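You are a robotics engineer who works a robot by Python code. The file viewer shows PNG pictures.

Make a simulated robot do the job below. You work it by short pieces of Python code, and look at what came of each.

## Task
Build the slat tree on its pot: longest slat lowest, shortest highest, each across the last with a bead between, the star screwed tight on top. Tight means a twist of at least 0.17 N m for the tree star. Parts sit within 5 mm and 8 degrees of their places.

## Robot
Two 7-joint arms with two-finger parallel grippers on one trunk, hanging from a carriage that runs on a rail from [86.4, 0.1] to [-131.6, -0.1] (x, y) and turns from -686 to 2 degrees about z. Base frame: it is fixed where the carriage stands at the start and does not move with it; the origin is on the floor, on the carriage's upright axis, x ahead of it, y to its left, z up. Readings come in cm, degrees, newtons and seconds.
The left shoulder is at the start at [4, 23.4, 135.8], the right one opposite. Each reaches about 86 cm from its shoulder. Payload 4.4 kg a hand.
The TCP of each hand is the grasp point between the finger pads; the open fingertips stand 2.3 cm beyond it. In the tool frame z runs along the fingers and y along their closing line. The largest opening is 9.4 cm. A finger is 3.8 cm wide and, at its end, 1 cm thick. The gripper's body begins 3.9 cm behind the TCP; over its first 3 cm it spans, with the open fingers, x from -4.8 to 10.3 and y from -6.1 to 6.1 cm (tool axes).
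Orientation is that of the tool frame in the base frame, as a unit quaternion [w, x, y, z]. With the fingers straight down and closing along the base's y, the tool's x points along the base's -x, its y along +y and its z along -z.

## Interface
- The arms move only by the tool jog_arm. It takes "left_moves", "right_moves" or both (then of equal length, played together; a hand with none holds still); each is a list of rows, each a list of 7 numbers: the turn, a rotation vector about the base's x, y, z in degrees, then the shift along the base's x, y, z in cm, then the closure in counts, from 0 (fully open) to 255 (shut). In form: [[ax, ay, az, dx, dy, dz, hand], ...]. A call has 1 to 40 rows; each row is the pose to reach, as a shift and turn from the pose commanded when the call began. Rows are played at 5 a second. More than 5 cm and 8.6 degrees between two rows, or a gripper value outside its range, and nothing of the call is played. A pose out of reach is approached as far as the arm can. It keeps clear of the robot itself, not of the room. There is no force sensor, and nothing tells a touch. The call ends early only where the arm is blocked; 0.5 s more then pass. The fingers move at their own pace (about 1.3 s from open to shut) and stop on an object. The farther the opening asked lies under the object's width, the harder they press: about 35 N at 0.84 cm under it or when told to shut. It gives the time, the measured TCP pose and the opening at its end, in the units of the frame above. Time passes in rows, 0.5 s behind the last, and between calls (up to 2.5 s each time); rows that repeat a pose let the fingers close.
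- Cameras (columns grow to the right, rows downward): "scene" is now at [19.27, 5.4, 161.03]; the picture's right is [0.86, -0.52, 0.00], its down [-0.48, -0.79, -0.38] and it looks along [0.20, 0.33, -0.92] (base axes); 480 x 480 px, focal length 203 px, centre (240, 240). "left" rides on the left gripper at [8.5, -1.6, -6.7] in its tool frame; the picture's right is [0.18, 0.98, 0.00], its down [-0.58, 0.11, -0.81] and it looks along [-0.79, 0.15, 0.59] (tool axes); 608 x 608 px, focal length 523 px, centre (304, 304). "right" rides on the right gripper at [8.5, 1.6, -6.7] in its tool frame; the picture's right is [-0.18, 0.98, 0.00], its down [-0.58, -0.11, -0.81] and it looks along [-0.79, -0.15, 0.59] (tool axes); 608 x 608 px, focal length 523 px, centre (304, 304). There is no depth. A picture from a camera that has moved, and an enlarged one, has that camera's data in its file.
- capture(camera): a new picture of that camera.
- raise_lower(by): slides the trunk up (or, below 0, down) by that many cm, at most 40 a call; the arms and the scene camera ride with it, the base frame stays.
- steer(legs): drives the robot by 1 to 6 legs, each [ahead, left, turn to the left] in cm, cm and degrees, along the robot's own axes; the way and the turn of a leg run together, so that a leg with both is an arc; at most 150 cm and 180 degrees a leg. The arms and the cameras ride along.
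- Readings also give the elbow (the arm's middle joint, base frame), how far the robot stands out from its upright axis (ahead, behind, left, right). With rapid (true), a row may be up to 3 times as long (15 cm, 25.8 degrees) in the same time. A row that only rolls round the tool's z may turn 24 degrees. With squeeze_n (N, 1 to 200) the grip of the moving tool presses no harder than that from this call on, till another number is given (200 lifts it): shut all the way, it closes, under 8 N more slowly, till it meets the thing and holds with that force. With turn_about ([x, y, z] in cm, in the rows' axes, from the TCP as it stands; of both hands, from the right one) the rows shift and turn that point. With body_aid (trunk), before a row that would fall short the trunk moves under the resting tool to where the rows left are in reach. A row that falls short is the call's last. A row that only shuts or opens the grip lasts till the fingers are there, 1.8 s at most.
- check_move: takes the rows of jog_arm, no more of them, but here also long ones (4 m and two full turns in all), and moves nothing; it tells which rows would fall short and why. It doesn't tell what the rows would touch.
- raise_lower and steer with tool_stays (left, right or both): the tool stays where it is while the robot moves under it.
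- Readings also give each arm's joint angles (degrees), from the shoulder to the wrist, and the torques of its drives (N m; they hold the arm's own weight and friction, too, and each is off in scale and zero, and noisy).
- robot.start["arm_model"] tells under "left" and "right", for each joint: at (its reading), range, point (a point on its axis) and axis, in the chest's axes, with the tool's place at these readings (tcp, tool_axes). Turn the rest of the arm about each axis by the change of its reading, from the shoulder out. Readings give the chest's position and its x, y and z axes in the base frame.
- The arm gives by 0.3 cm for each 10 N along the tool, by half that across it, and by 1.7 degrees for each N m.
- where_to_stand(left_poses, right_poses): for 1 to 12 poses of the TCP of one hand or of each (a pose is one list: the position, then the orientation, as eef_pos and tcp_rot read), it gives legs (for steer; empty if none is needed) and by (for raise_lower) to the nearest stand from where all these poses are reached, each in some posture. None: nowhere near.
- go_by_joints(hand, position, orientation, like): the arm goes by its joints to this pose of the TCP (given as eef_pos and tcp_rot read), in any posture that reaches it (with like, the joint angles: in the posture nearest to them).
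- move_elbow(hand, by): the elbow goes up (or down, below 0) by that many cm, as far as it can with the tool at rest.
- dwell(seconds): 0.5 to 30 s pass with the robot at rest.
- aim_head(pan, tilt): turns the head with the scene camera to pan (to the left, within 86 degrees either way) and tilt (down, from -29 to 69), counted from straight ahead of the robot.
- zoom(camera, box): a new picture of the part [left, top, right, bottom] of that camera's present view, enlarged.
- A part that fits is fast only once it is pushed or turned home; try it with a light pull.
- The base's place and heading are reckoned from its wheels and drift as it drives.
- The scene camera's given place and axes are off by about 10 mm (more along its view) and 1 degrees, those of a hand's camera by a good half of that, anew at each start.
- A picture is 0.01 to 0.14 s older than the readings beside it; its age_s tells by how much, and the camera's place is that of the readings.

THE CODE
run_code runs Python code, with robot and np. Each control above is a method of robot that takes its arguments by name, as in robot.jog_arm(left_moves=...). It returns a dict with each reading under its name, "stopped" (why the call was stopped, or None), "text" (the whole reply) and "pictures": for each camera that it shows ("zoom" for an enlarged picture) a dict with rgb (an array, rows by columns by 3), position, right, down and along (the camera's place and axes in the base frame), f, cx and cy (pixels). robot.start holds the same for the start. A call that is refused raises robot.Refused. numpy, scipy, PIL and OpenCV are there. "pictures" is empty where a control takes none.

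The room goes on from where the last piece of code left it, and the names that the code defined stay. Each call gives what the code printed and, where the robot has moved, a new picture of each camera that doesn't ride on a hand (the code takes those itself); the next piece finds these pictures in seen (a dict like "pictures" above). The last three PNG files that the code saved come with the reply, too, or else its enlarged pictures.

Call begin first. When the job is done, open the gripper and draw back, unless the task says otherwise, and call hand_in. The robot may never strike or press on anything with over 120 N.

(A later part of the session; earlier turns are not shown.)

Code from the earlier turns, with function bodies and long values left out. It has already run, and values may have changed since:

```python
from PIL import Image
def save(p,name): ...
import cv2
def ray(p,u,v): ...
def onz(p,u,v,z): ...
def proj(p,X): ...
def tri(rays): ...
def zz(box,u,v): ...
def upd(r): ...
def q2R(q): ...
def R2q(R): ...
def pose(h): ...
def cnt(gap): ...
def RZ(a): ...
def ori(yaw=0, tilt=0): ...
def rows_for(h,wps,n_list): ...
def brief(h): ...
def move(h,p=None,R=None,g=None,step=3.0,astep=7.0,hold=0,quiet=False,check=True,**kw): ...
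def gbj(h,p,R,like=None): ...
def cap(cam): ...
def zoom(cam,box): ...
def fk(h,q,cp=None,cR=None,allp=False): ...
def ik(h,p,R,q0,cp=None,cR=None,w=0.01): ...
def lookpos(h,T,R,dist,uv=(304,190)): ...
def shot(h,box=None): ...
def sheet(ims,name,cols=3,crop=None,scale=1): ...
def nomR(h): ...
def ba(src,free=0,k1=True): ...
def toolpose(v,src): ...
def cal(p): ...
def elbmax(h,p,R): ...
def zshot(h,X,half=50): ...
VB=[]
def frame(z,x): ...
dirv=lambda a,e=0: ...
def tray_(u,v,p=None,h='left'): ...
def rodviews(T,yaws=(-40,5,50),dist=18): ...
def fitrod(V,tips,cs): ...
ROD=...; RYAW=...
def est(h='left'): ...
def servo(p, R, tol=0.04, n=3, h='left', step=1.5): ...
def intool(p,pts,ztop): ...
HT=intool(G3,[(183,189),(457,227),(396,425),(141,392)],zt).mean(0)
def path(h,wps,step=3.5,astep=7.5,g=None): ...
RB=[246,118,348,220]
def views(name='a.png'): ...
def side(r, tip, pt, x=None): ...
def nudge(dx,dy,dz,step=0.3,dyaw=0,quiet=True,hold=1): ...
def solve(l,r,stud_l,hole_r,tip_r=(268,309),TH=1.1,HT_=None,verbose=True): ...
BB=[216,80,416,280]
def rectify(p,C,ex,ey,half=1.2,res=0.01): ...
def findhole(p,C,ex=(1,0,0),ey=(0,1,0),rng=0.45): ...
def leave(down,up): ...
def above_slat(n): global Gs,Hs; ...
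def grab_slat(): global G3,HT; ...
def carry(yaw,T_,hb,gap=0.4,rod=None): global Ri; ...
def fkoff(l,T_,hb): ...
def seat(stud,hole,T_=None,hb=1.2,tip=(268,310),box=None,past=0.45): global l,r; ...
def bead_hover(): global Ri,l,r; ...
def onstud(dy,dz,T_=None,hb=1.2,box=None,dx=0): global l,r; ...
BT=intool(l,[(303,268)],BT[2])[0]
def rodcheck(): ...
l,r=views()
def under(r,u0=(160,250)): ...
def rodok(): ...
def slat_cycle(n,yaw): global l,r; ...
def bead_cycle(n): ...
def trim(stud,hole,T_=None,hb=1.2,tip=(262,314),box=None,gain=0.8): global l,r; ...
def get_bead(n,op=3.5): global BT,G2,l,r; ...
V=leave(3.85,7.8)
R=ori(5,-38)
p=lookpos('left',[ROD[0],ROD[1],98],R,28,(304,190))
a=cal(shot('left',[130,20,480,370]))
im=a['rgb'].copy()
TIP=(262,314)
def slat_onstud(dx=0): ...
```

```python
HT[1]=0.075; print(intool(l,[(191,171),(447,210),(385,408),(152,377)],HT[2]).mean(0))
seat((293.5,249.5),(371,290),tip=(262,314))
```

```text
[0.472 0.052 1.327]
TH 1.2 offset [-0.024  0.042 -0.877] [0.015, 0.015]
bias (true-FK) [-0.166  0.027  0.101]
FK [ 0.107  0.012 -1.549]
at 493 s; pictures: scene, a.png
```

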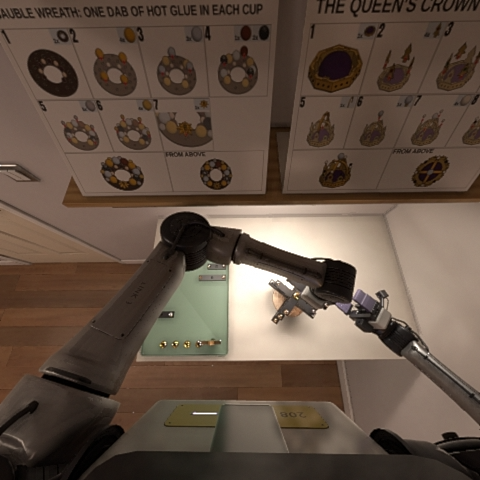

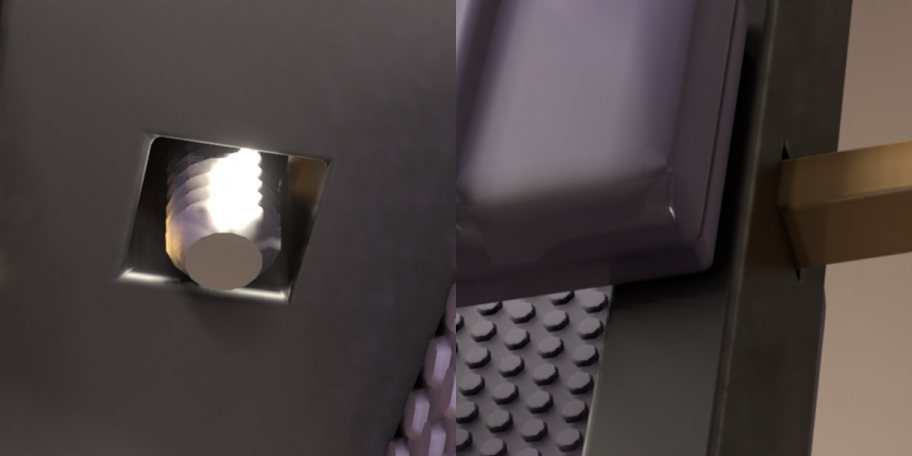

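```python
V=leave(4.1,7.7); sheet(V,'b.png',4,scale=0.5)
bead_cycle('A2')
```

```text
left t=503.7 p=[ 46.25  18.05 105.81] err=[ 0.25  0.05 -0.19] rerr=[0.115 0.    0.   ] gap=4.37 elb=[19.17, 35.04, 128.21] q=[57.2, 9.6, -119.3, 122.9, 43.8, -83.0, 36.0]
left t=506.8 p=[14.63 12.51 94.77] err=[-0.001  0.005 -0.13 ] rerr=[0.115 0.    0.   ] gap=3.52 elb=[-9.35, 16.43, 132.69] q=[38.7, 61.2, -123.6, 120.4, 10.1, -53.1, 10.5]
servo 1 [ 0.137  0.028 -0.014] [ 0.072 -0.064  0.126]
bead px off 0.0 7717
servo 0 [-0.055  0.032 -0.018] [ 0.148 -0.048  0.15 ]
left t=511.7 p=[14.6  12.59 88.75] err=[ 0.174  0.101 -0.093] rerr=[0.115 0.    0.   ] gap=2.36 elb=[-6.85, 16.88, 129.38] q=[34.0, 55.2, -121.7, 108.7, 9.0, -47.5, 12.5]
vb 490 BT [0.304 0.09  1.802]
rod (357, 393)
left t=517.6 p=[ 59.96  18.79 120.45] err=[-0.04 -0.21 -0.05] rerr=[0.115 0.    0.   ] gap=2.36 elb=[32.29, 35.85, 132.55] q=[61.8, -10.7, -97.8, 115.8, 63.8, -99.9, 37.1]
left t=519.5 p=[ 64.84  29.28 120.57] err=[ 0.108  0.018 -0.004] rerr=[-0.201  0.158  0.196] gap=2.36 elb=[33.06, 35.83, 132.82] q=[62.0, -11.6, -89.1, 96.7, 63.5, -99.3, 67.5]
servo 1 [-0.111  0.05   0.029] [-0.234 -0.416  0.193]
FK [-0.084  0.109  0.528]
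FK [-0.068  0.005 -0.908]
at 523 s; pictures: scene, b.png, a.png
```

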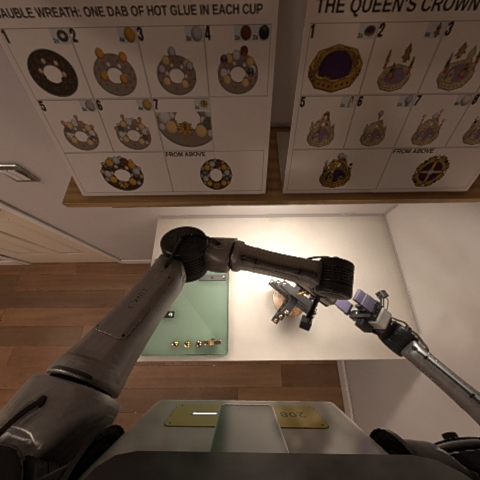

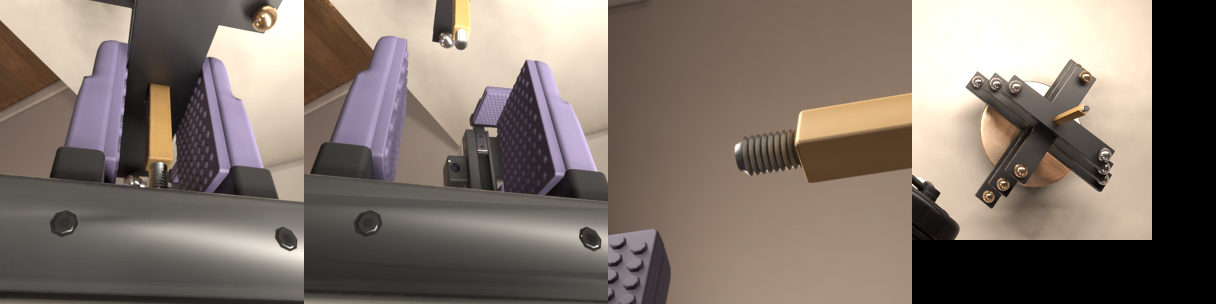

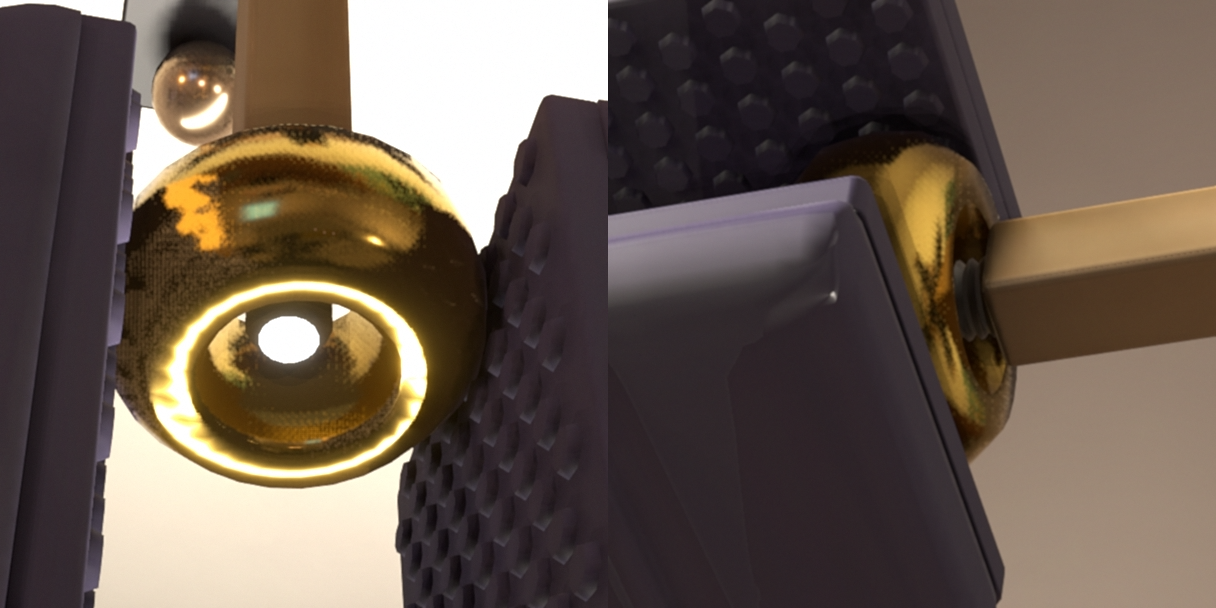

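```python
seat((289,340),(372,300),BT,0.56,tip=(262,314),box=BB,past=0.7)
```

```text
TH 0.56 offset [-0.071 -0.016 -0.865] [0.004, 0.004]
bias (true-FK) [-0.004 -0.021  0.043]
FK [ 0.068 -0.01  -1.7  ]
at 526 s; pictures: scene, a.png
```

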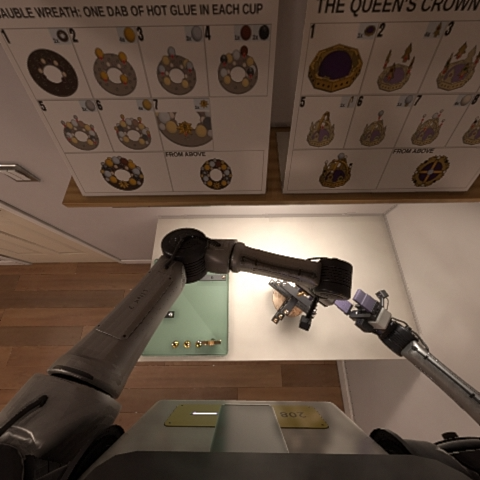

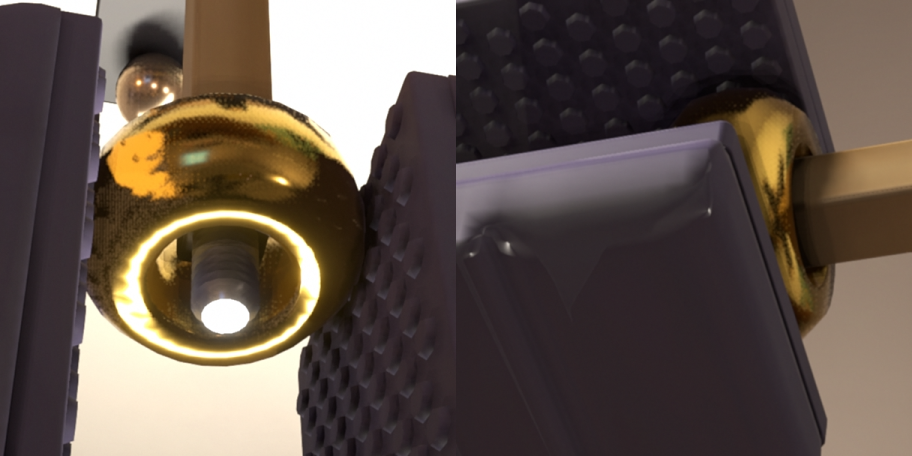

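```python
V=leave(3.8,7.8); sheet(V,'b.png',4,scale=0.5)
slat_cycle('R4',RYAW)
```

```text
left t=534.9 p=[ 45.88  18.12 106.16] err=[-0.12  0.12  0.16] rerr=[0. 0. 0.] gap=4.39 elb=[19.45, 35.88, 129.3] q=[59.0, 9.3, -120.6, 123.6, 44.7, -81.9, 37.4]
left t=537.5 p=[30.99 38.75 93.69] err=[0.311 0.209 0.09 ] rerr=[0.    0.    0.071] gap=3.73 elb=[8.28, 35.15, 133.23] q=[64.1, 26.4, -125.7, 91.8, 56.2, -48.0, -2.9]
R4 [32.379 38.646 87.6  ] [0.2   0.105 0.   ] (np.float64(1.0), np.float64(0.95), 1.32)
servo 1 [-0.16   0.039  0.047] [0.088 0.078 0.034]
servo 0 [ 0.11  -0.121 -0.031] [ 0.069  0.092 -0.044]
left t=542.3 p=[32.91 38.44 88.93] err=[0.097 0.049 0.034] rerr=[ 0.     0.115 -0.044] gap=2.55 elb=[11.67, 34.26, 129.54] q=[58.0, 21.0, -124.8, 81.3, 56.2, -45.1, -4.9]
HT [0.55  0.045 1.297] (np.float64(1.0), np.float64(0.95), 1.04)
rod (356, 393)
left t=547.6 p=[ 60.17  18.9  120.51] err=[ 0.17 -0.1   0.01] rerr=[ 0.115  0.115 -0.458] gap=2.55 elb=[33.01, 36.83, 134.15] q=[65.4, -11.4, -99.6, 115.3, 66.4, -96.5, 38.0]
left t=549.5 p=[ 64.95  29.33 120.58] err=[ 0.106 -0.081 -0.029] rerr=[-0.201  0.158  0.092] gap=2.55 elb=[33.42, 35.85, 133.19] q=[62.2, -11.7, -89.2, 96.5, 63.6, -99.0, 67.4]
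servo 1 [ 0.067 -0.022  0.048] [-0.071  0.027  0.057]
FK [ 0.066 -0.025  0.449]
(np.float64(203.5), np.float64(325.5)) 1.3 [ 0.    -0.019  0.483]
FK [-0.037  0.075 -1.004]
at 553 s; pictures: scene, b.png, a.png
```

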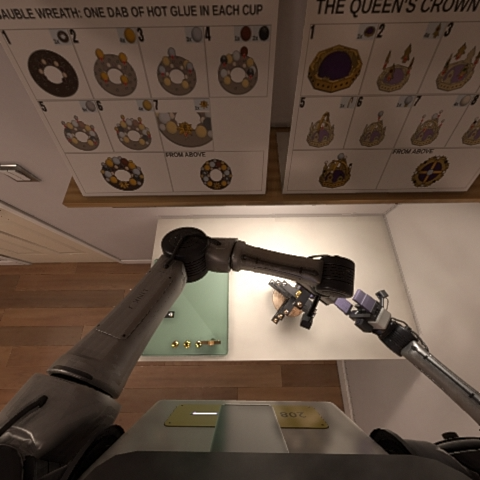

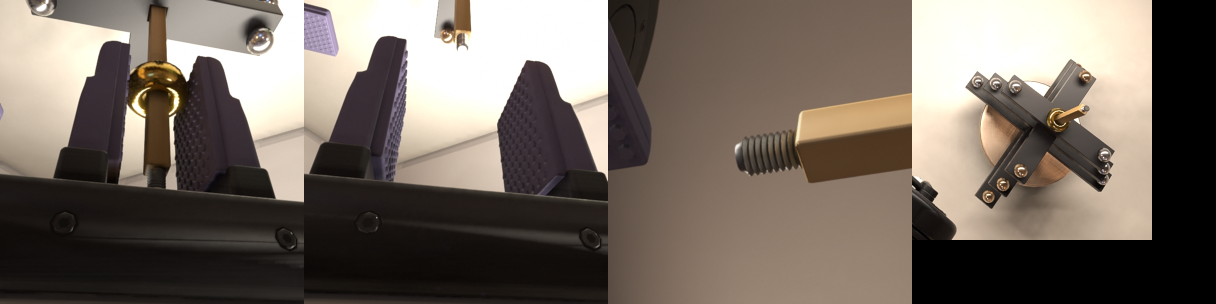

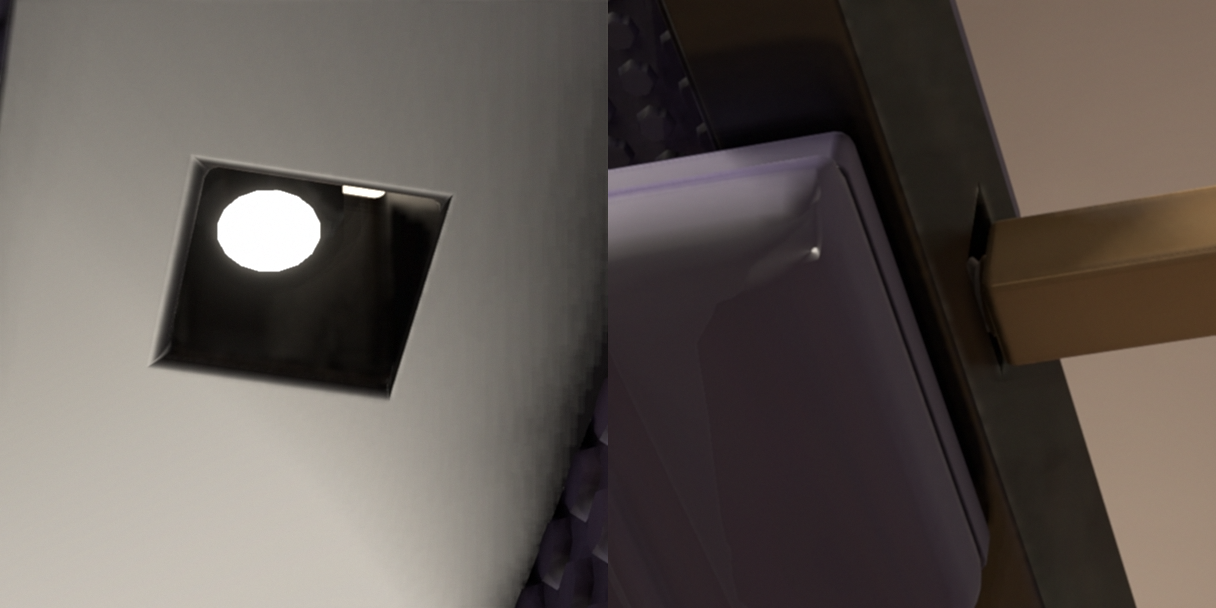

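```python
HT[1]=0.072
trim((269,231),(382.5,279),tip=(262,314),gain=0.85)
```

```text
TH 1.2 offset [-0.077  0.124 -0.971] [0.0, 0.0]
FK [ 0.008 -0.054 -0.965]
at 553 s; pictures: scene, a.png
```

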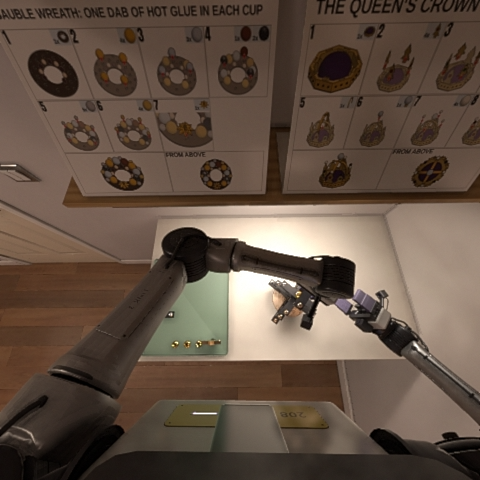

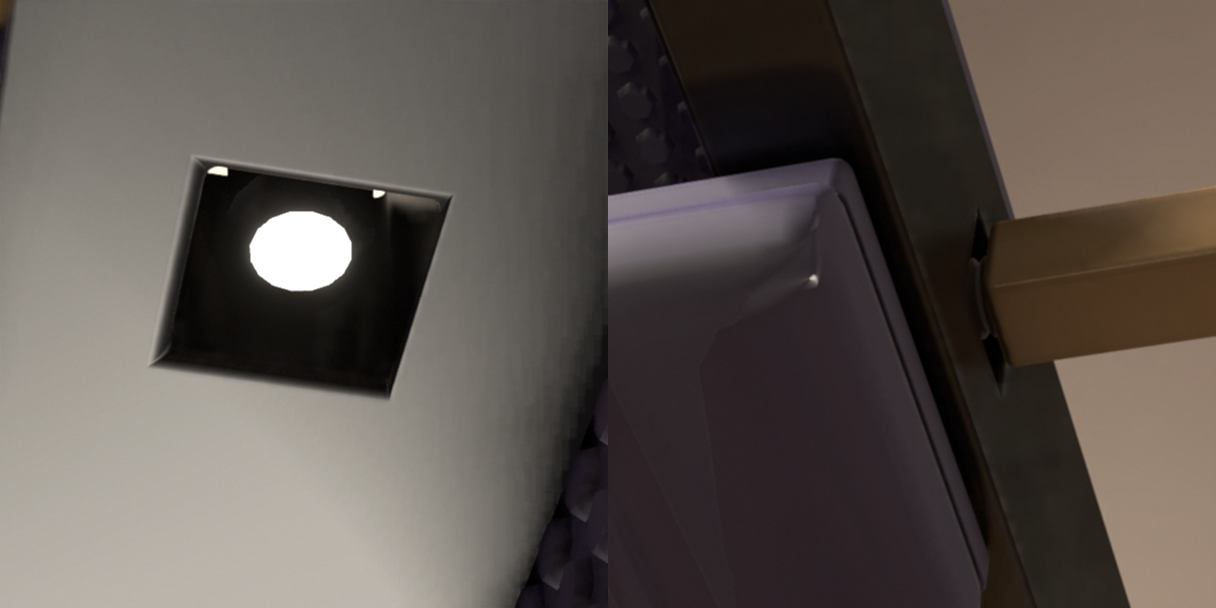

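```python
seat((301,251),(382.5,302.5),tip=(262,315))
```

```text
TH 1.2 offset [-0.024 -0.039 -0.957] [0.005, 0.005]
bias (true-FK) [-0.032  0.016  0.008]
FK [ 0.011 -0.02  -1.486]
at 555 s; pictures: scene, a.png
```

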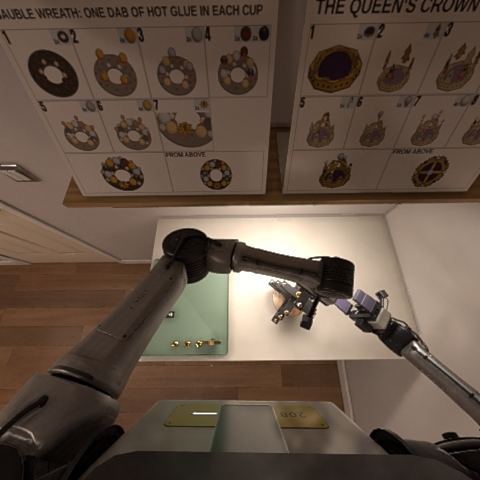

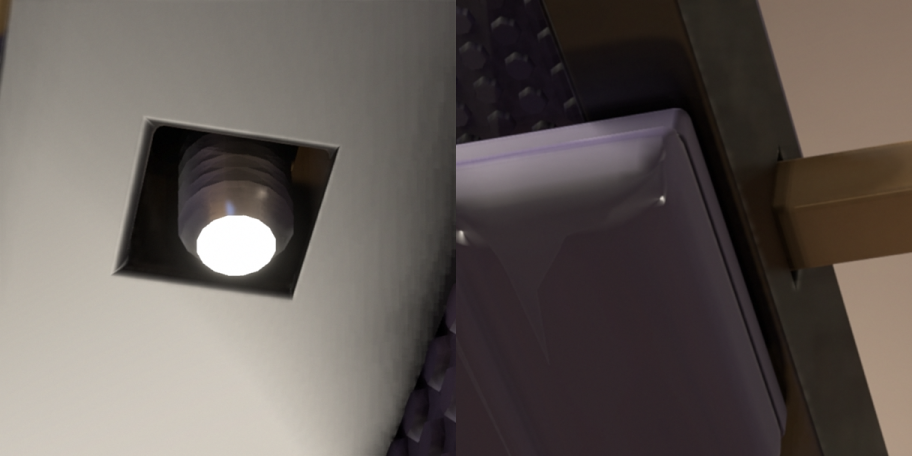

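```python
V=leave(4.1,7.7); sheet(V,'b.png',4,scale=0.5)
bead_cycle('A3')
```

```text
left t=564.7 p=[ 46.04  17.85 105.89] err=[ 0.04 -0.15 -0.11] rerr=[0.    0.    0.115] gap=4.35 elb=[19.44, 35.55, 129.16] q=[58.9, 8.8, -121.0, 123.5, 44.5, -81.8, 38.0]
left t=567.6 p=[19.39 12.58 94.86] err=[ 0.169  0.047 -0.04 ] rerr=[ 0.    -0.229  0.115] gap=3.46 elb=[-6.49, 18.62, 129.86] q=[39.3, 54.2, -124.3, 122.0, 11.3, -59.6, 14.8]
servo 1 [ 0.02   0.011 -0.025] [-0.032 -0.134  0.054]
bead px off 0.5 7770
servo 0 [-0.103  0.031  0.073] [-0.013 -0.196  0.081]
left t=572.1 p=[19.13 12.53 88.92] err=[-0.031  0.01  -0.007] rerr=[-0.115 -0.229  0.115] gap=2.4 elb=[-4.47, 18.42, 126.95] q=[34.8, 49.1, -122.7, 109.9, 10.4, -53.1, 15.6]
vb 476 BT [0.352 0.1   1.889]
rod (356, 393)
left t=577.4 p=[ 60.02  19.13 120.52] err=[0.02 0.13 0.02] rerr=[-0.115 -0.229  0.229] gap=2.4 elb=[32.4, 36.55, 132.8] q=[61.9, -10.4, -97.3, 115.7, 64.2, -99.9, 36.6]
left t=579.4 p=[ 64.71  29.21 120.63] err=[-0.061 -0.083 -0.03 ] rerr=[-0.11  -0.305 -0.061] gap=2.4 elb=[33.03, 36.15, 132.9] q=[62.1, -11.4, -89.1, 97.4, 63.5, -99.1, 67.7]
servo 1 [0.068 0.01  0.049] [-0.163  0.231 -0.015]
FK [0.068 0.073 0.551]
FK [ 0.005  0.011 -0.882]
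at 583 s; pictures: scene, b.png, a.png
```

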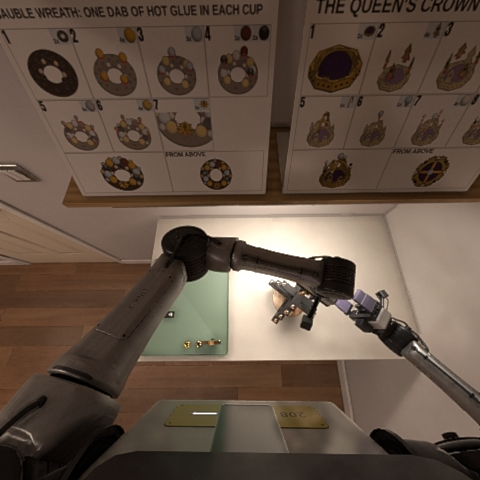

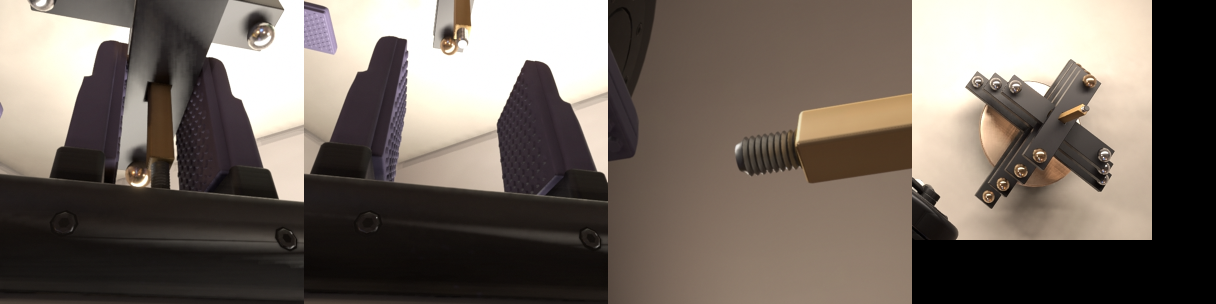

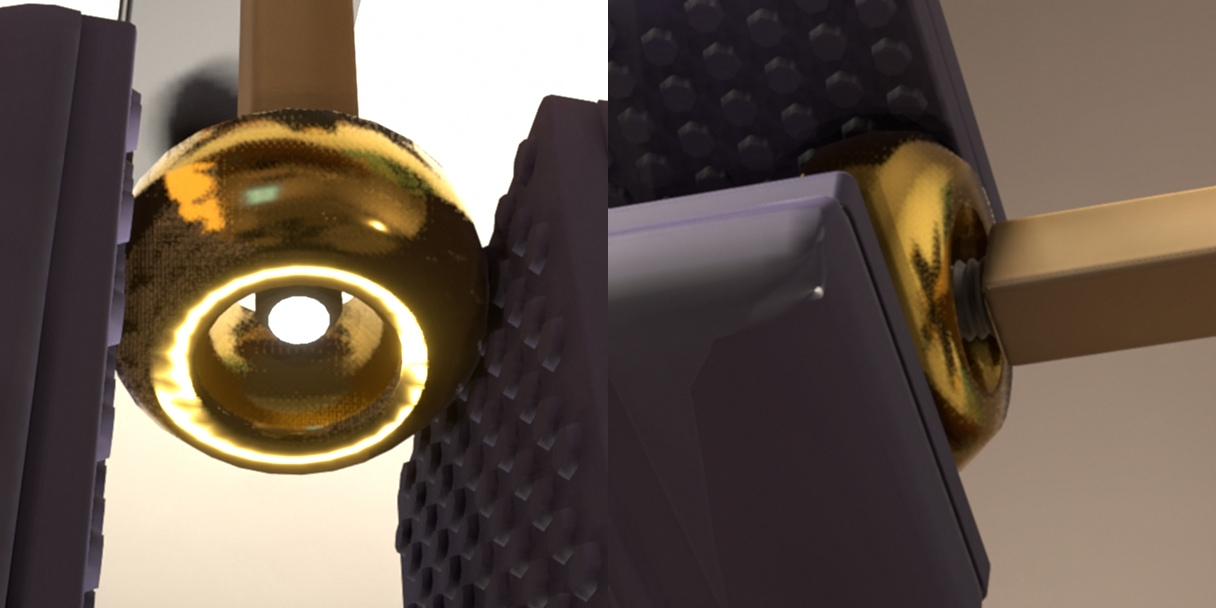

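```python
BT[1]-=0.02
seat((299,320),(370,301),BT,0.56,tip=(262,314),box=BB,past=0.7)
```

```text
TH 0.56 offset [-0.005 -0.019 -0.859] [0.01, 0.01]
bias (true-FK) [-0.024 -0.017  0.022]
FK [ 0.062 -0.047 -1.905]
at 585 s; pictures: scene, a.png
```

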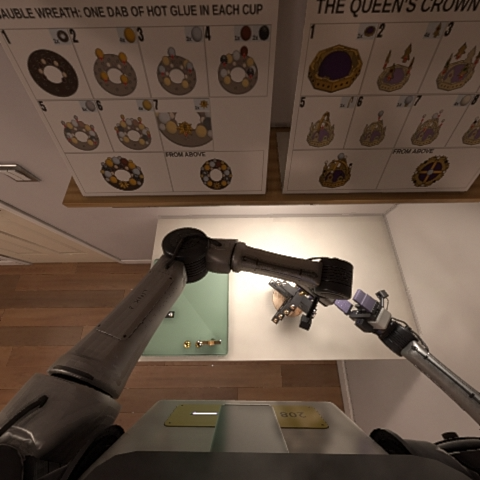

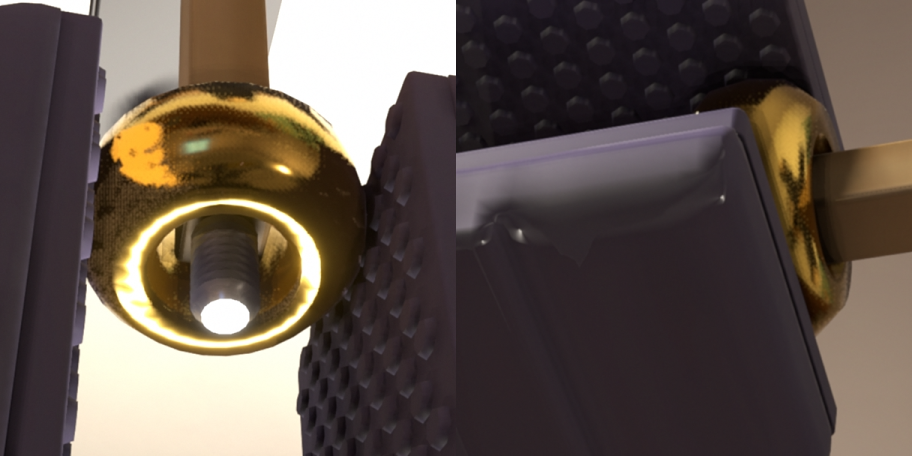

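```python
V=leave(3.7,7.8); sheet(V,'b.png',4,scale=0.5)
slat_cycle('L1',RYAW-90)
```

```text
left t=594.2 p=[ 46.2   17.99 106.1 ] err=[ 0.2  -0.01  0.1 ] rerr=[-0.115 -0.344  0.344] gap=4.39 elb=[19.63, 35.77, 129.04] q=[59.0, 8.8, -120.7, 123.2, 44.6, -81.4, 37.8]
left t=597.1 p=[10.84 23.81 93.59] err=[ 0.24  0.21 -0.01] rerr=[-0.229 -0.114 -0.044] gap=3.79 elb=[-9.2, 20.03, 135.62] q=[52.0, 60.5, -124.3, 109.1, 31.4, -42.4, -6.5]
L1 [12.13  23.595 87.6  ] [ 0.03  -0.005  0.   ] (np.float64(0.98), np.float64(0.99), 1.06)
servo 1 [ 0.027  0.016 -0.026] [-0.05  -0.002  0.007]
servo 0 [ 0.029 -0.114  0.128] [-0.103  0.022 -0.059]
left t=602.4 p=[12.55 23.4  89.07] err=[0.031 0.062 0.102] rerr=[-0.115  0.    -0.044] gap=2.57 elb=[-6.36, 20.91, 131.64] q=[46.1, 53.9, -122.2, 101.4, 28.8, -40.5, -2.8]
HT [0.41  0.06  1.456] (np.float64(1.0), np.float64(0.94), 0.62)
rod (357, 393)
left t=608.2 p=[ 60.32  19.24 120.51] err=[0.32 0.24 0.01] rerr=[-0.229  0.     0.115] gap=2.57 elb=[32.65, 35.98, 132.67] q=[62.5, -10.7, -97.6, 115.3, 64.6, -99.4, 36.8]
left t=609.8 p=[ 64.76  28.74 120.76] err=[ 0.022  0.032 -0.007] rerr=[0.039 0.108 0.156] gap=2.57 elb=[33.52, 38.08, 137.66] q=[71.1, -12.1, -96.6, 97.9, 71.3, -90.2, -17.4]
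servo 1 [ 0.027  0.07  -0.055] [ 0.061  0.071 -0.23 ]
FK [0.025 0.074 0.346]
(np.float64(213.5), np.float64(309.5)) 1.35 [0.    0.089 0.384]
FK [ 0.068  0.01  -0.89 ]
at 613 s; pictures: scene, b.png, a.png
```

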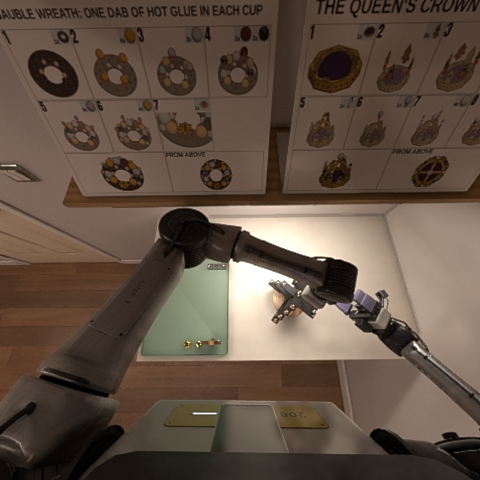

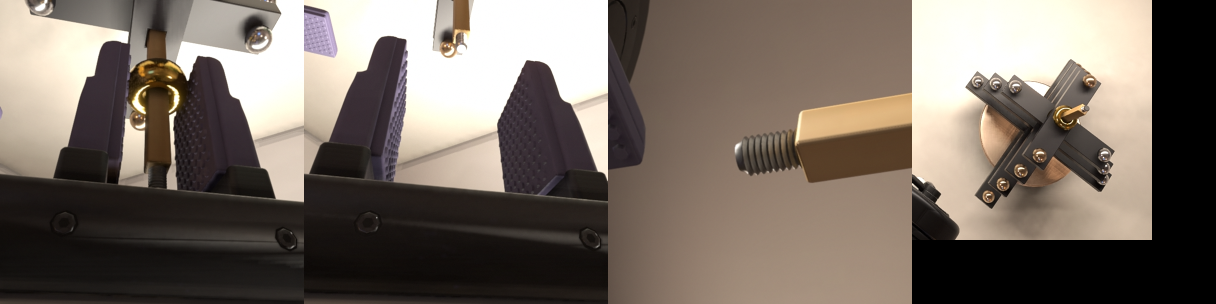

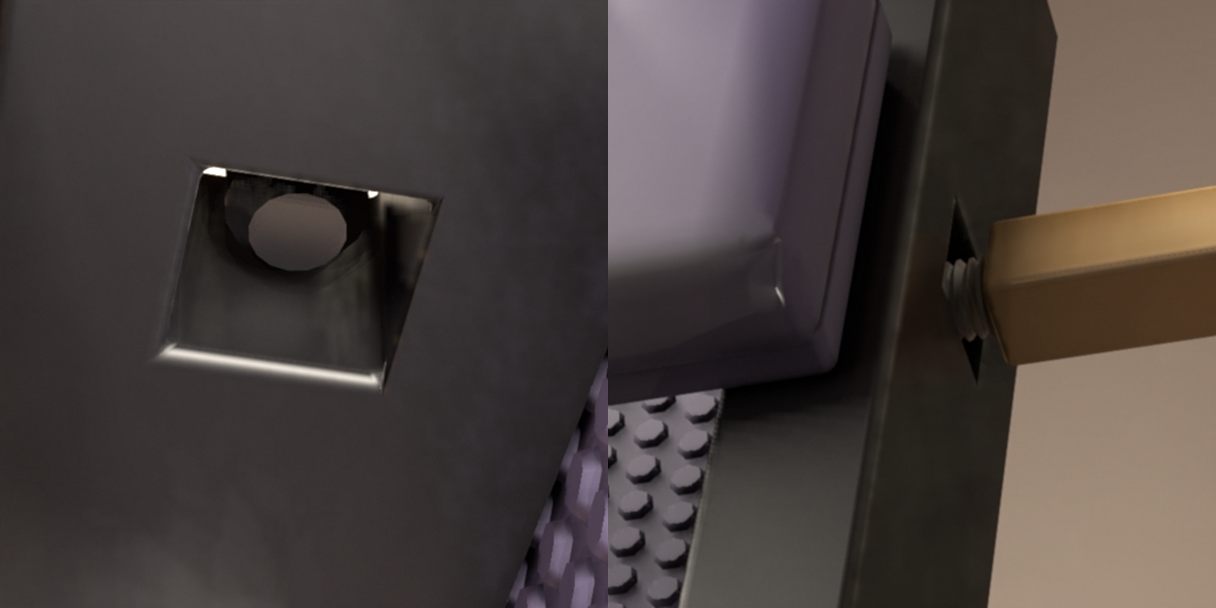

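```python
HT[1]=0.08; print(intool(l,[(190,158),(444,197),(383,393),(151,362)],HT[2]).mean(0))
seat((297.5,232),(359,290),tip=(262,314))
```

```text
[0.429 0.054 1.456]
TH 1.2 offset [-0.092  0.058 -0.766] [0.012, 0.012]
bias (true-FK) [-0.173  0.033  0.124]
FK [ 0.148 -0.103 -1.541]
at 615 s; pictures: scene, a.png
```

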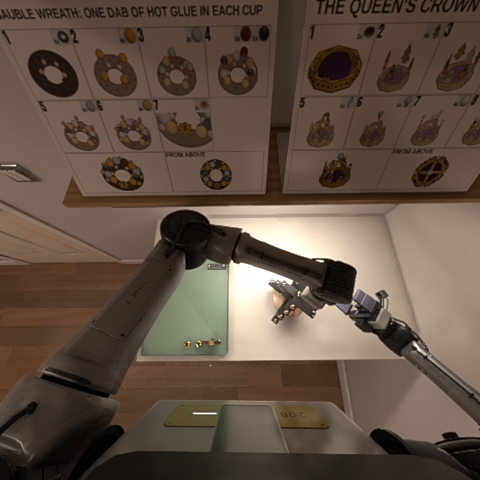

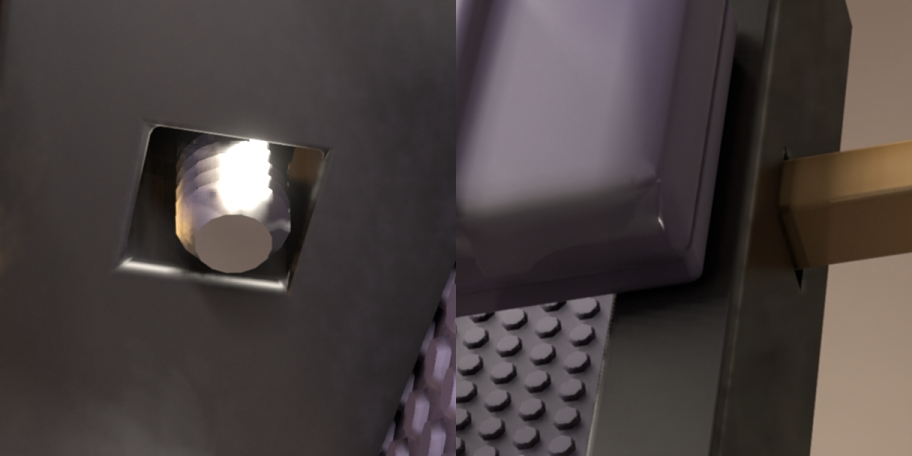

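```python
V=leave(4.2,7.7); sheet(V,'b.png',4,scale=0.5)
for nm,a,b in(('+x tip near',(337,67),(133,202)),('+x tip far',(307,67),(132,224)),('-x tip near',(332,231),(310,225)),('-x tip far',(305,230),(309,247)),('top far',(309,186),(217,276)),('top near',(340,186),(217,252))):
    print(nm,tri([ray(VB[0],*a),ray(VB[1],*b)]))
Xs=tri([ray(VB[0],332,231),ray(VB[1],310,225)])[0]; assert Xs[0]>29.6
bead_cycle('A4')
```

```text
left t=625.4 p=[ 45.94  18.09 106.04] err=[-0.06  0.09  0.04] rerr=[ 0.    -0.229  0.   ] gap=4.38 elb=[18.91, 35.44, 128.83] q=[58.3, 9.5, -120.1, 123.4, 44.2, -82.1, 36.7]
+x tip near (array([37.168, 12.913, 92.552]), [0.033, 0.033])
+x tip far (array([37.224, 14.009, 92.556]), [0.01, 0.01])
-x tip near (array([30.105, 12.885, 92.579]), [0.032, 0.032])
-x tip far (array([29.962, 14.141, 92.324]), [0.105, 0.105])
top far (array([33.594, 14.07 , 95.03 ]), [0.037, 0.037])
top near (array([33.632, 12.884, 95.092]), [0.0, 0.0])
left t=628.3 p=[23.98 12.53 95.02] err=[0.095 0.06  0.12 ] rerr=[ 0.    -0.115 -0.115] gap=3.52 elb=[-2.88, 21.42, 127.43] q=[40.3, 46.1, -125.4, 122.2, 13.2, -65.4, 19.5]
servo 1 [-0.066  0.011  0.068] [-0.019 -0.064 -0.009]
bead px off 5.0 7839
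servo 0 [ 0.013 -0.129 -0.193] [-0.045 -0.036 -0.053]
left t=633.2 p=[23.93 12.49 88.72] err=[ 0.045  0.045 -0.062] rerr=[ 0.    -0.115 -0.115] gap=2.41 elb=[-0.71, 20.75, 124.75] q=[35.5, 41.9, -124.1, 109.5, 12.1, -58.0, 19.4]
vb 477 BT [0.562 0.056 1.624]
rod (357, 393)
left t=638.3 p=[ 60.    19.13 120.51] err=[0.   0.13 0.01] rerr=[-0.229  0.     0.   ] gap=2.41 elb=[32.51, 35.87, 132.57] q=[62.1, -10.5, -97.6, 115.6, 64.2, -99.6, 36.5]
left t=640.1 p=[ 64.94  29.47 120.22] err=[ 0.069 -0.013 -0.175] rerr=[-0.256  0.006 -0.061] gap=2.41 elb=[32.98, 36.42, 132.84] q=[62.1, -11.5, -89.4, 96.4, 63.5, -98.6, 67.0]
servo 1 [ 0.033 -0.082  0.077] [-0.226 -0.06   0.381]
FK [ 0.048 -0.023  0.578]
FK [-0.059  0.16  -0.923]
at 644 s; pictures: scene, b.png, a.png
```

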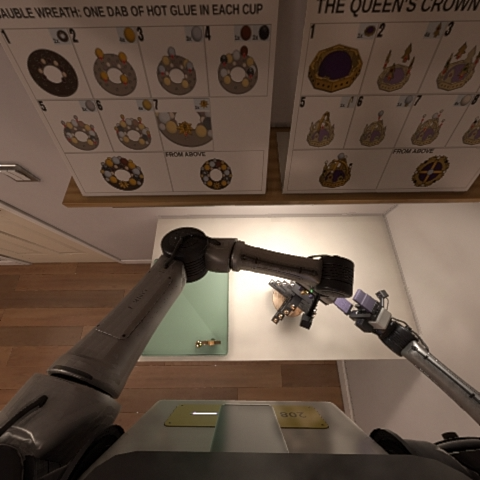

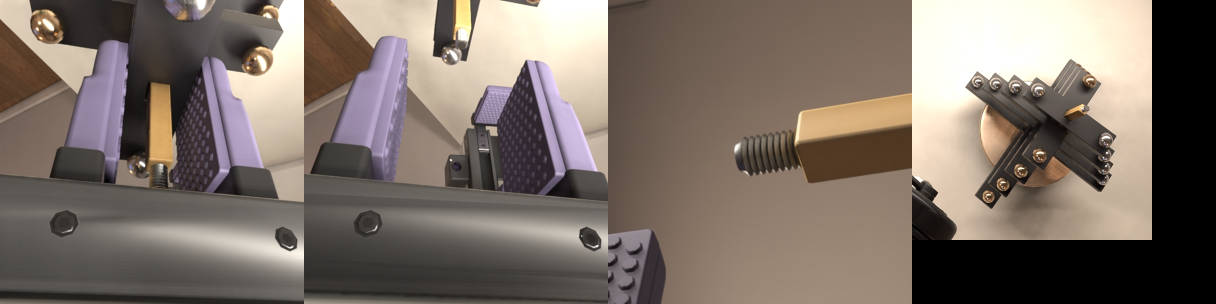

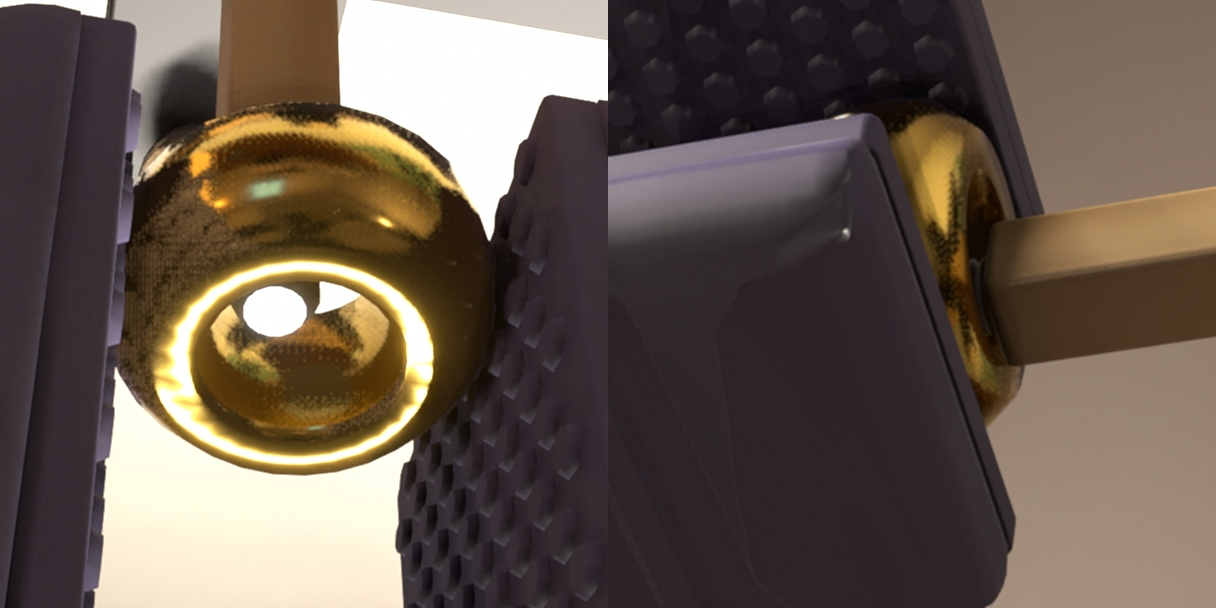

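```python
BT[1]+=0.015
trim((275,311),(381,264),BT,0.56,tip=(263,315),box=BB,gain=0.8)
```

```text
TH 0.56 offset [-0.066  0.246 -0.971] [0.002, 0.002]
FK [ 0.025 -0.171 -0.913]
at 644 s; pictures: scene, a.png
```

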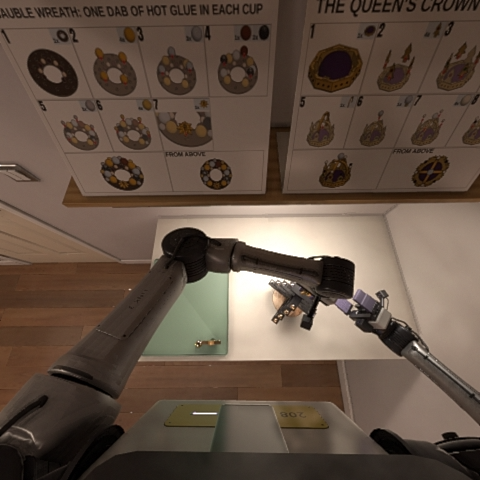

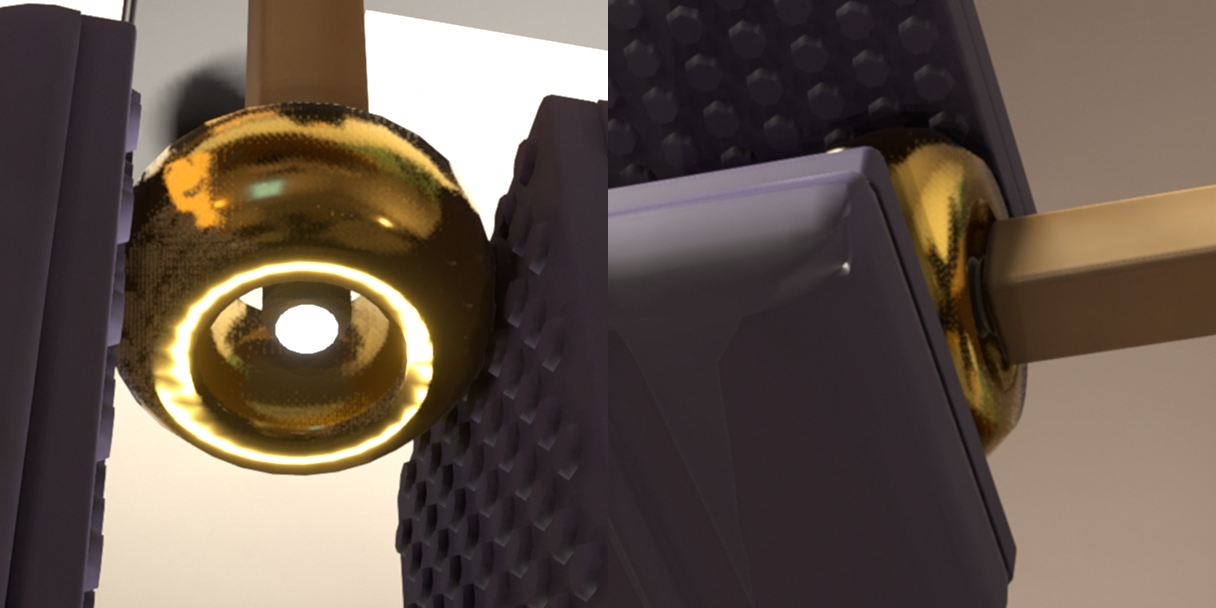

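```python
seat((307,329),(385,294),BT,0.56,tip=(262,314),box=BB,past=0.7)
```

```text
TH 0.56 offset [ 0.044  0.021 -0.995] [0.017, 0.017]
bias (true-FK) [ 0.019  0.191 -0.082]
FK [-0.018 -0.147 -1.56 ]
at 646 s; pictures: scene, a.png
```

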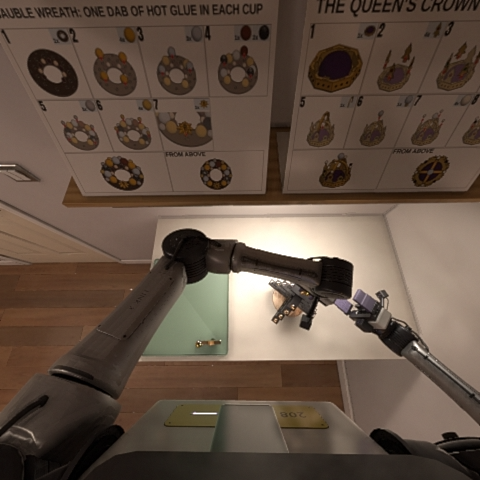

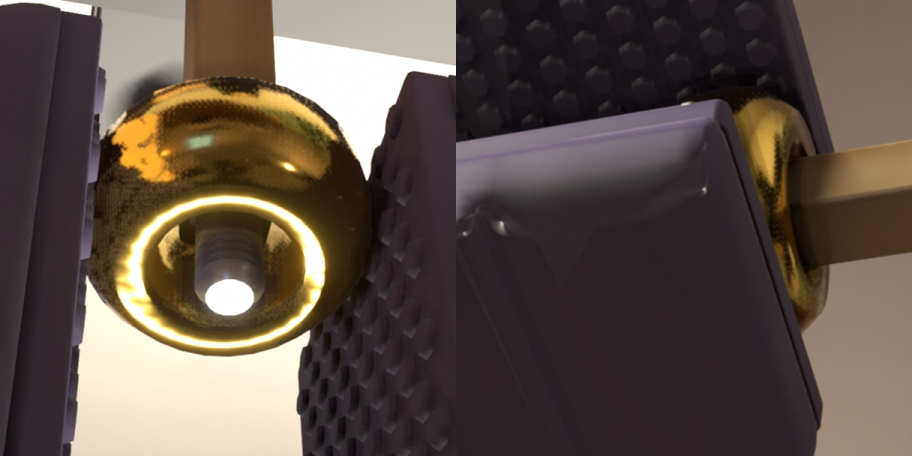

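```python
def leave(down,up,op=3.4):
    if down>0: nudge(0,0,-down,step=0.35)
    a=shot('left')
    move('left',g=cnt(op),hold=4,quiet=True)
    nudge(0,0,up,step=1.0)
    b=cal(shot('left')); c=cal(shot('right',RB))
    path('left',[([60,19,121],ori(10)),([56,15,113],ori(0)),([46,18,106],ori(0))])
    s=zoom('scene',[250,255,330,335])
    return [a,b,c,s]
V=leave(3.6,7.8); sheet(V,'b.png',4,scale=0.5)
slat_cycle('R5',RYAW)
```

```text
left t=656.1 p=[ 46.07  17.95 105.8 ] err=[ 0.07 -0.05 -0.2 ] rerr=[ 0.115 -0.229  0.344] gap=3.41 elb=[19.62, 35.68, 129.07] q=[59.0, 8.5, -121.3, 123.0, 44.4, -81.2, 38.1]
left t=658.9 p=[32.61 43.71 93.44] err=[ 0.133  0.195 -0.16 ] rerr=[ 0.114 -0.115 -0.044] gap=3.78 elb=[10.55, 35.68, 132.38] q=[63.6, 22.6, -121.9, 81.6, 64.7, -47.7, -13.2]
R5 [34.132 43.605 87.6  ] [0.155 0.09  0.   ] (np.float64(1.01), np.float64(0.96), 1.25)
servo 1 [-0.047  0.13  -0.004] [ 0.143 -0.067  0.105]
servo 0 [ 0.026 -0.064  0.08 ] [ 0.129 -0.236  0.018]
left t=664.0 p=[34.53 43.44 88.94] err=[ 0.056  0.035 -0.055] rerr=[ 0.114 -0.229  0.071] gap=2.55 elb=[14.09, 35.09, 129.49] q=[58.6, 16.9, -122.4, 71.5, 65.8, -44.3, -15.4]
HT [0.31  0.055 1.428] (np.float64(1.02), np.float64(0.97), 0.91)
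rod (357, 392)
left t=669.5 p=[ 60.06  19.12 120.53] err=[0.06 0.12 0.03] rerr=[ 0.115 -0.229 -0.344] gap=2.55 elb=[32.91, 37.12, 134.37] q=[65.4, -11.2, -99.1, 115.5, 66.3, -96.7, 37.9]
left t=671.3 p=[ 64.87  29.29 120.64] err=[ 0.171  0.071 -0.099] rerr=[-0.104 -0.049  0.092] gap=2.55 elb=[33.21, 36.12, 132.86] q=[62.0, -11.6, -89.0, 97.1, 63.5, -99.4, 67.7]
servo 1 [-0.002  0.    -0.02 ] [-0.113 -0.038  0.058]
FK [-0.    -0.005  0.381]
(np.float64(198.5), np.float64(323.5)) 1.3 [0.    0.002 0.522]
FK [-0.014  0.017 -0.728]
at 674 s; pictures: scene, b.png, a.png
```

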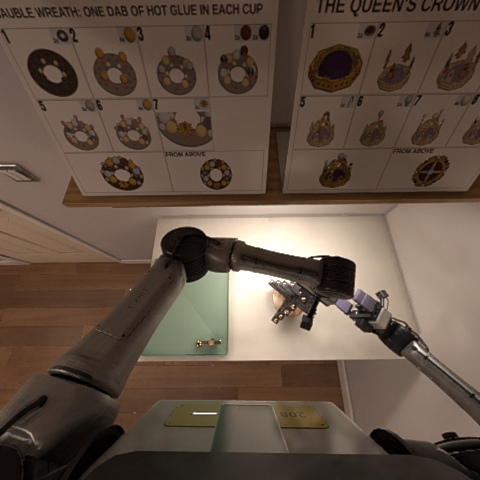

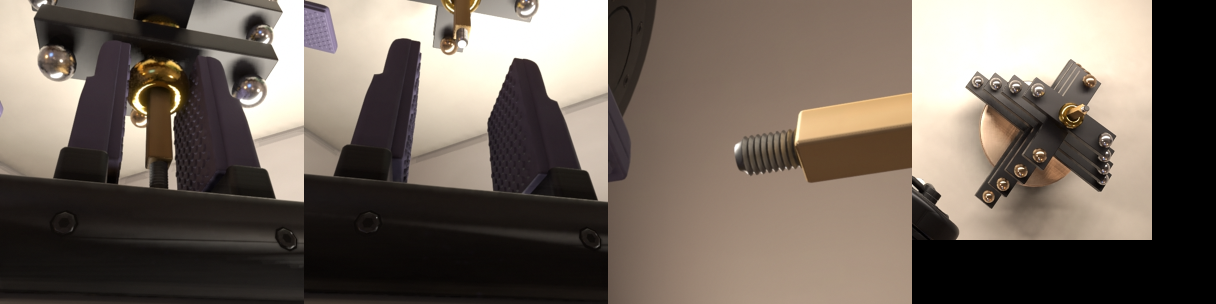

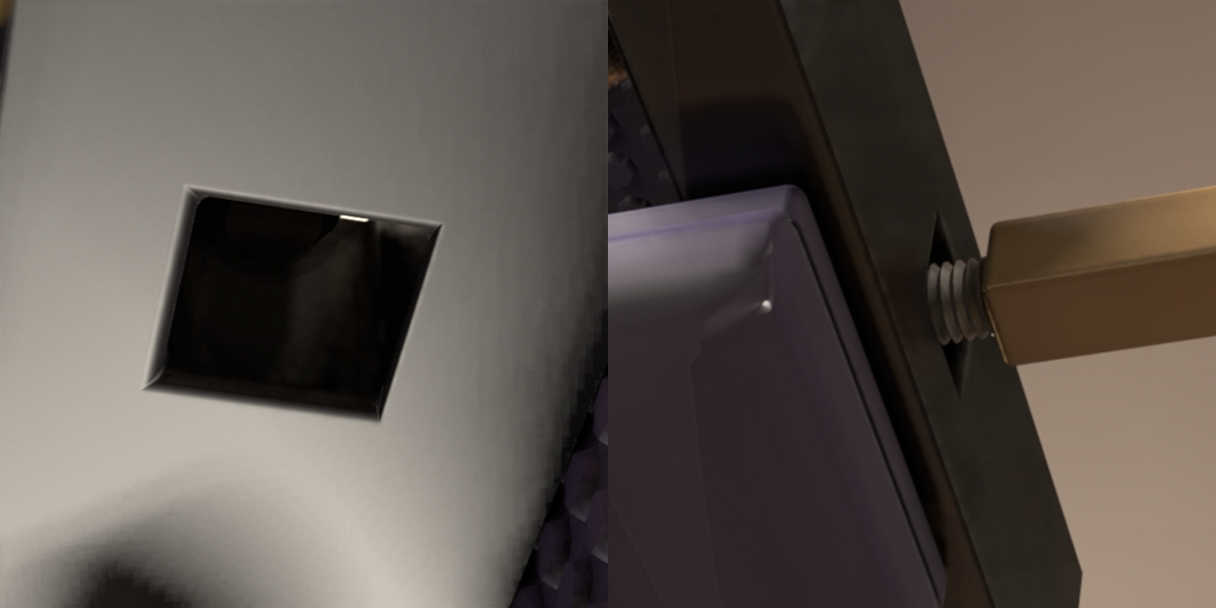

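```python
HT[1]=0.075
trim((275,222),(341,304.5),tip=(262,315),gain=0.8)
```

```text
TH 1.2 offset [-0.076 -0.011 -0.62 ] [0.001, 0.001]
FK [-0.024 -0.03  -1.054]
at 675 s; pictures: scene, a.png
```

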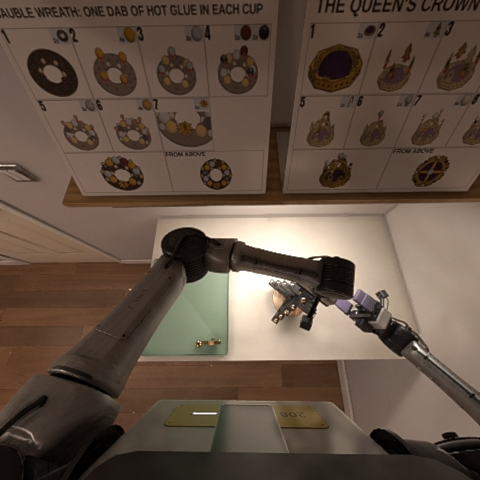

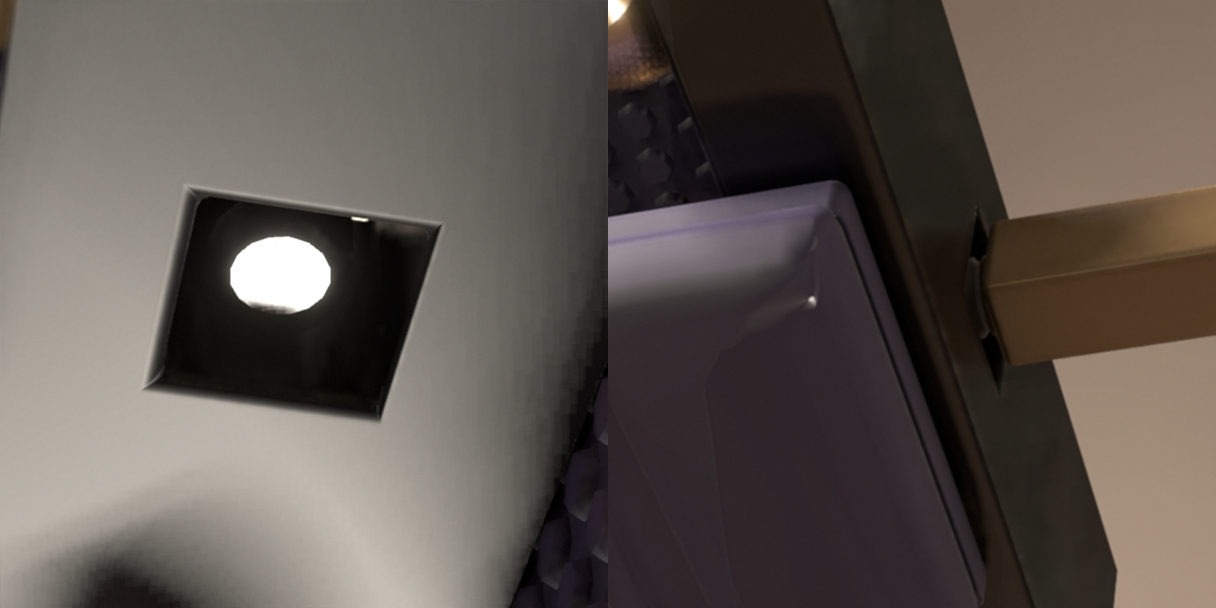

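```python
seat((280.5,275),(381,300),tip=(262,314.5))
```

```text
TH 1.2 offset [-0.058 -0.024 -0.943] [0.002, 0.002]
bias (true-FK) [-0.034  0.006  0.112]
FK [ 0.041  0.054 -1.631]
at 677 s; pictures: scene, a.png
```

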